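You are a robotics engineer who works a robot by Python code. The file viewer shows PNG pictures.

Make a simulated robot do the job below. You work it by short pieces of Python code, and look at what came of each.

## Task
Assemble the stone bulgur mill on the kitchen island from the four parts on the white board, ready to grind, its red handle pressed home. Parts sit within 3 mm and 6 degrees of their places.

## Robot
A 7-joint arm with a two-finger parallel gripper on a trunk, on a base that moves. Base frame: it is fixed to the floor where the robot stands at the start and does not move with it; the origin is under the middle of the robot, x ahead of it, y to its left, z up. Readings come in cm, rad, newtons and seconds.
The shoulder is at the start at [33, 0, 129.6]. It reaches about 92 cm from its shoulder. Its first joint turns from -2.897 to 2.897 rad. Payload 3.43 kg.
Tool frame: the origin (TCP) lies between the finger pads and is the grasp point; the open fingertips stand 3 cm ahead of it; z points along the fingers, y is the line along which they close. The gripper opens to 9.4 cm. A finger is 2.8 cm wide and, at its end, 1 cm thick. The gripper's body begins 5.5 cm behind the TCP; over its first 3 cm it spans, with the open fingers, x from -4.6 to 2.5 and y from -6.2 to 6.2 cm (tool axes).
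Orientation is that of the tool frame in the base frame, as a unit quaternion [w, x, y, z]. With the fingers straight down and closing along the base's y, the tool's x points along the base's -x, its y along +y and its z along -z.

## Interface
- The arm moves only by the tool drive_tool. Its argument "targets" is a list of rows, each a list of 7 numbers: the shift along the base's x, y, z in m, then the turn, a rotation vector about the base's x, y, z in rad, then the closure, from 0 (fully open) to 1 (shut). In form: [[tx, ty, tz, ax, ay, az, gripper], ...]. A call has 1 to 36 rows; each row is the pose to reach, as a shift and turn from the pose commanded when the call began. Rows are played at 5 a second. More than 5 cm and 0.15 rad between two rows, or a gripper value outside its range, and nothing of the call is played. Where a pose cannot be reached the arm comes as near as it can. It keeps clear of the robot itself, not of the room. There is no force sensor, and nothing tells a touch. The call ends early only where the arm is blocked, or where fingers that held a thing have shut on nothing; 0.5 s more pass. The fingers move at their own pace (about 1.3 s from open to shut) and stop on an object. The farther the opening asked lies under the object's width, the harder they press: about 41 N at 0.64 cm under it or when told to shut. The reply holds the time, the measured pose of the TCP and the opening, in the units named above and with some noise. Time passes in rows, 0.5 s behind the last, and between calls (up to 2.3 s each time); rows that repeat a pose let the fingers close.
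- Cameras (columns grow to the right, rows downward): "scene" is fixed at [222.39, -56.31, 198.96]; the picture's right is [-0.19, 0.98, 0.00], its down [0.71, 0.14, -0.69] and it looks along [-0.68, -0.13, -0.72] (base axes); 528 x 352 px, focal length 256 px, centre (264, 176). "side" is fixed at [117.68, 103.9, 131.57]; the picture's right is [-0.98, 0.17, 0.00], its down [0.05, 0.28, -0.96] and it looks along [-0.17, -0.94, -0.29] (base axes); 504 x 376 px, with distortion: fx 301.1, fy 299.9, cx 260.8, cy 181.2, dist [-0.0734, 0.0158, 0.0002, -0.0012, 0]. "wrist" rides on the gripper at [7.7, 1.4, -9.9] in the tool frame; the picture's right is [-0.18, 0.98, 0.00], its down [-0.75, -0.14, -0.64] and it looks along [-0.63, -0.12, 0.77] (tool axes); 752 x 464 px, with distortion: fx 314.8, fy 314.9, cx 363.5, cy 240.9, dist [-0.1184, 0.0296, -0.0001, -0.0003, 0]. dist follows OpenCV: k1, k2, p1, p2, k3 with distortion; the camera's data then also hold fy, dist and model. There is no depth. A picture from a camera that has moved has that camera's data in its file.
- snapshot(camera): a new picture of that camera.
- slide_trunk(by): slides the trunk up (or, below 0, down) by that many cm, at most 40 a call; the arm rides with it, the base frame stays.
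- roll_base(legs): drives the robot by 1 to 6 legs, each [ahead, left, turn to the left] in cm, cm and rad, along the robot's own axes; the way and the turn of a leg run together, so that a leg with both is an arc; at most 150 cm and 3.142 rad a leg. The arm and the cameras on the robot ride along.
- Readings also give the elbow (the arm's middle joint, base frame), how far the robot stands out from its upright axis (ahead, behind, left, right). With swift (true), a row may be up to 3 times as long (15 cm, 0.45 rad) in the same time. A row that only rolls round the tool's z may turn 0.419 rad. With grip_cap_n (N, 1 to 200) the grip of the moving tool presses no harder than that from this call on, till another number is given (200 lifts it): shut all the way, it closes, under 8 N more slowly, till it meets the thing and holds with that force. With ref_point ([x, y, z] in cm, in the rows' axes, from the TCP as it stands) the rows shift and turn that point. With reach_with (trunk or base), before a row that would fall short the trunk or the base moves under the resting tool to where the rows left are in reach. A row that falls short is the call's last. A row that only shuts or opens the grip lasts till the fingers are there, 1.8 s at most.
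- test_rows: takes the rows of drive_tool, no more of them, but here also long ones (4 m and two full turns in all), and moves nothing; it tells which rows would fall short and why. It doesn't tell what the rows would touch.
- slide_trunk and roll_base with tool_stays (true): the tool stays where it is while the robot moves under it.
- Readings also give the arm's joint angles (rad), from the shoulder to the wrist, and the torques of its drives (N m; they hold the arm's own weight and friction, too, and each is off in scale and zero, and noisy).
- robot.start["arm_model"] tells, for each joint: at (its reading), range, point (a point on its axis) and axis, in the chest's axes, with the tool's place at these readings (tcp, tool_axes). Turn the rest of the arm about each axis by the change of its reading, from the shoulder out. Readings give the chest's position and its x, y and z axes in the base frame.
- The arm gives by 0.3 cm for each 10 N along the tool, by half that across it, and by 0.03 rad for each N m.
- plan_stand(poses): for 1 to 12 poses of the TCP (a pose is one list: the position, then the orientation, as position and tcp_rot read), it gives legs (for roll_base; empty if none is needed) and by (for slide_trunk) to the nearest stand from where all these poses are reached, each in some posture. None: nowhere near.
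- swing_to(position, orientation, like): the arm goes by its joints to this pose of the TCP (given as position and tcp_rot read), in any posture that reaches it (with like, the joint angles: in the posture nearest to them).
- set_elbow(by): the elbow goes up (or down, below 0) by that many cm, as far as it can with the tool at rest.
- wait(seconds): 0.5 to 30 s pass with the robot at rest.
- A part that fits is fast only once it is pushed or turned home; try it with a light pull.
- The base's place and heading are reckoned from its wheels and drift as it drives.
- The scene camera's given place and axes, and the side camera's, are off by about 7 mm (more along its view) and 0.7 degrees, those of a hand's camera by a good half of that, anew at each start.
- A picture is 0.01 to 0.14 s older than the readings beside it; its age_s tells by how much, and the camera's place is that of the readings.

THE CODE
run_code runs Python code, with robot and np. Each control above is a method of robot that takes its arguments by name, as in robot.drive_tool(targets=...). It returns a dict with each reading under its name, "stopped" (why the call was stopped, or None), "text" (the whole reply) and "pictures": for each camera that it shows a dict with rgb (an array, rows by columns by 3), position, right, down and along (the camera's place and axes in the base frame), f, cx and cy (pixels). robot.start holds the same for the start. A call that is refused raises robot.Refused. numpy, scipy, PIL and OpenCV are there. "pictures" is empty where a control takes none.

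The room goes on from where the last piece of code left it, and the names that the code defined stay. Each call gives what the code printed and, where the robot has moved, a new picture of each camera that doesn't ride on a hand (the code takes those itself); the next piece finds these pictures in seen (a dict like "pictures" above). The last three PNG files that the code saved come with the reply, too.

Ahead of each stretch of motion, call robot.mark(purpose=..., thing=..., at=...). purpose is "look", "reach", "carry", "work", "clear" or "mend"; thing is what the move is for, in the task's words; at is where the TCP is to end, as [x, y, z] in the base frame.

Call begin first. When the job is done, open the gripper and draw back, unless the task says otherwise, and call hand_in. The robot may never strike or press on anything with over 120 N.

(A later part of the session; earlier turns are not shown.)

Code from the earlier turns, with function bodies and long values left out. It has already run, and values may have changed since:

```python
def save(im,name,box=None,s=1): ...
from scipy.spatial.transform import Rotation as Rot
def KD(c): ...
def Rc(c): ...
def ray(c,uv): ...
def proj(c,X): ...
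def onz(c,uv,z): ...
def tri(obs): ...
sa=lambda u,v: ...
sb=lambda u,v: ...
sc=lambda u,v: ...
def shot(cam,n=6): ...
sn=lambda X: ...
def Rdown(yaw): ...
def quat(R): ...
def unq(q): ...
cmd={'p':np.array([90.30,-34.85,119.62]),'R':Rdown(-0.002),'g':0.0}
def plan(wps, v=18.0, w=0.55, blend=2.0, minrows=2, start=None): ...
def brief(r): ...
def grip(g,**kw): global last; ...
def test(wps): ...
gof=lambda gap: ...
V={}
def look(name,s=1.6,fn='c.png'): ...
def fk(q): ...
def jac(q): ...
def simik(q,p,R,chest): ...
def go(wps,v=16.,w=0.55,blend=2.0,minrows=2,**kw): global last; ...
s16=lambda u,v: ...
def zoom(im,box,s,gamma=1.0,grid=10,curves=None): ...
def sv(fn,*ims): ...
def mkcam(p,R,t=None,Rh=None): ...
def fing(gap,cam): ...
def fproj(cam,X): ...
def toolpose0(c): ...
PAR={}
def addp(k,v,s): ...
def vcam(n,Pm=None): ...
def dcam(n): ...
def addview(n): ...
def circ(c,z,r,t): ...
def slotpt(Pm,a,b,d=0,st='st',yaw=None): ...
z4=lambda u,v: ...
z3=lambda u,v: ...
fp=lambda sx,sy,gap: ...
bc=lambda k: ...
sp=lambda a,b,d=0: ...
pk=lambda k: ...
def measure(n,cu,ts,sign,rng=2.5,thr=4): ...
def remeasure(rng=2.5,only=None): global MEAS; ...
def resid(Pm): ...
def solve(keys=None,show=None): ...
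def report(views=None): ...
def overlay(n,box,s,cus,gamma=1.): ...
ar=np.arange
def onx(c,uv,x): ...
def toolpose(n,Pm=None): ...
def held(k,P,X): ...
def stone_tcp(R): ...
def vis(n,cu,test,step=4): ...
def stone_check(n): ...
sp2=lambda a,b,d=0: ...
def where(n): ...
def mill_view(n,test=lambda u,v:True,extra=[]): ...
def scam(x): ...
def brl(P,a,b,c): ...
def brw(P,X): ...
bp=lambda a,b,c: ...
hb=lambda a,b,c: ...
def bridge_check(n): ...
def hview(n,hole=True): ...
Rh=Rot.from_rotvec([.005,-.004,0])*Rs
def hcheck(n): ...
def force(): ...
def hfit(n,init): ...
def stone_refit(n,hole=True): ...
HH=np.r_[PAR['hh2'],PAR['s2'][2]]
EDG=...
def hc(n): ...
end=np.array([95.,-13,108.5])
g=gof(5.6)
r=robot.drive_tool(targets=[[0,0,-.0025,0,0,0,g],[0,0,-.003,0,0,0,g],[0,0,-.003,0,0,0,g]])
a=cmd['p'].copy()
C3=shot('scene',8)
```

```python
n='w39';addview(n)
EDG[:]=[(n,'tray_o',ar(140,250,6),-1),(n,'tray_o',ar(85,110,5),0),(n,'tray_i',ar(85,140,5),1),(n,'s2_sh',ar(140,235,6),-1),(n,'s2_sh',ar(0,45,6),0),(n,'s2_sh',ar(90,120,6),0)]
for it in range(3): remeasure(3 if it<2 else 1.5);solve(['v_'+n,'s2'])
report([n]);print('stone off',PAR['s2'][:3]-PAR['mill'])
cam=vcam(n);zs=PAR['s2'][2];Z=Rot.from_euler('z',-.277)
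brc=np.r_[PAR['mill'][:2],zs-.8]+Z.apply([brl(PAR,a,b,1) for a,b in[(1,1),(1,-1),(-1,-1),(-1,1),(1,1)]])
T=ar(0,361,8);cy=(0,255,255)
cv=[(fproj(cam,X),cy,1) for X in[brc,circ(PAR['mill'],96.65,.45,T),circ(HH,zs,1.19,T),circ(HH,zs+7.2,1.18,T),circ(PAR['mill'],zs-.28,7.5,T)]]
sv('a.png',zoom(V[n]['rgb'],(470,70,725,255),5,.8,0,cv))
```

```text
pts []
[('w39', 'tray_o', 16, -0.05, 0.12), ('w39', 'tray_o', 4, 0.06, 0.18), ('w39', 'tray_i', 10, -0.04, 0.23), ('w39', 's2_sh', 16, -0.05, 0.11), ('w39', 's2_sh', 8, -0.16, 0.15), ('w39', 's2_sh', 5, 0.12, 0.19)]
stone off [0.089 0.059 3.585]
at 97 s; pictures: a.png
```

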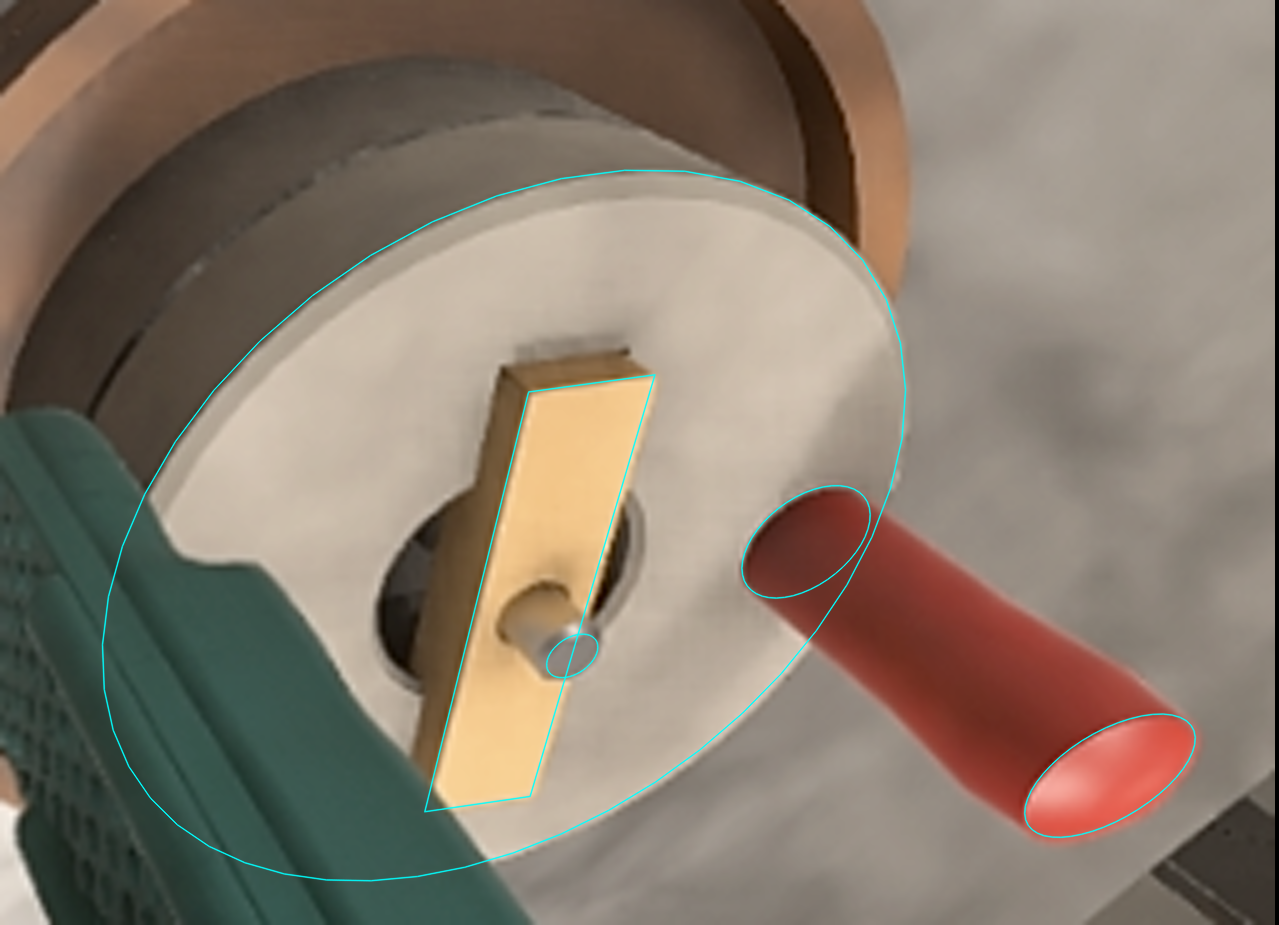

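Request:
hand_in()

```text
Handed in.
```

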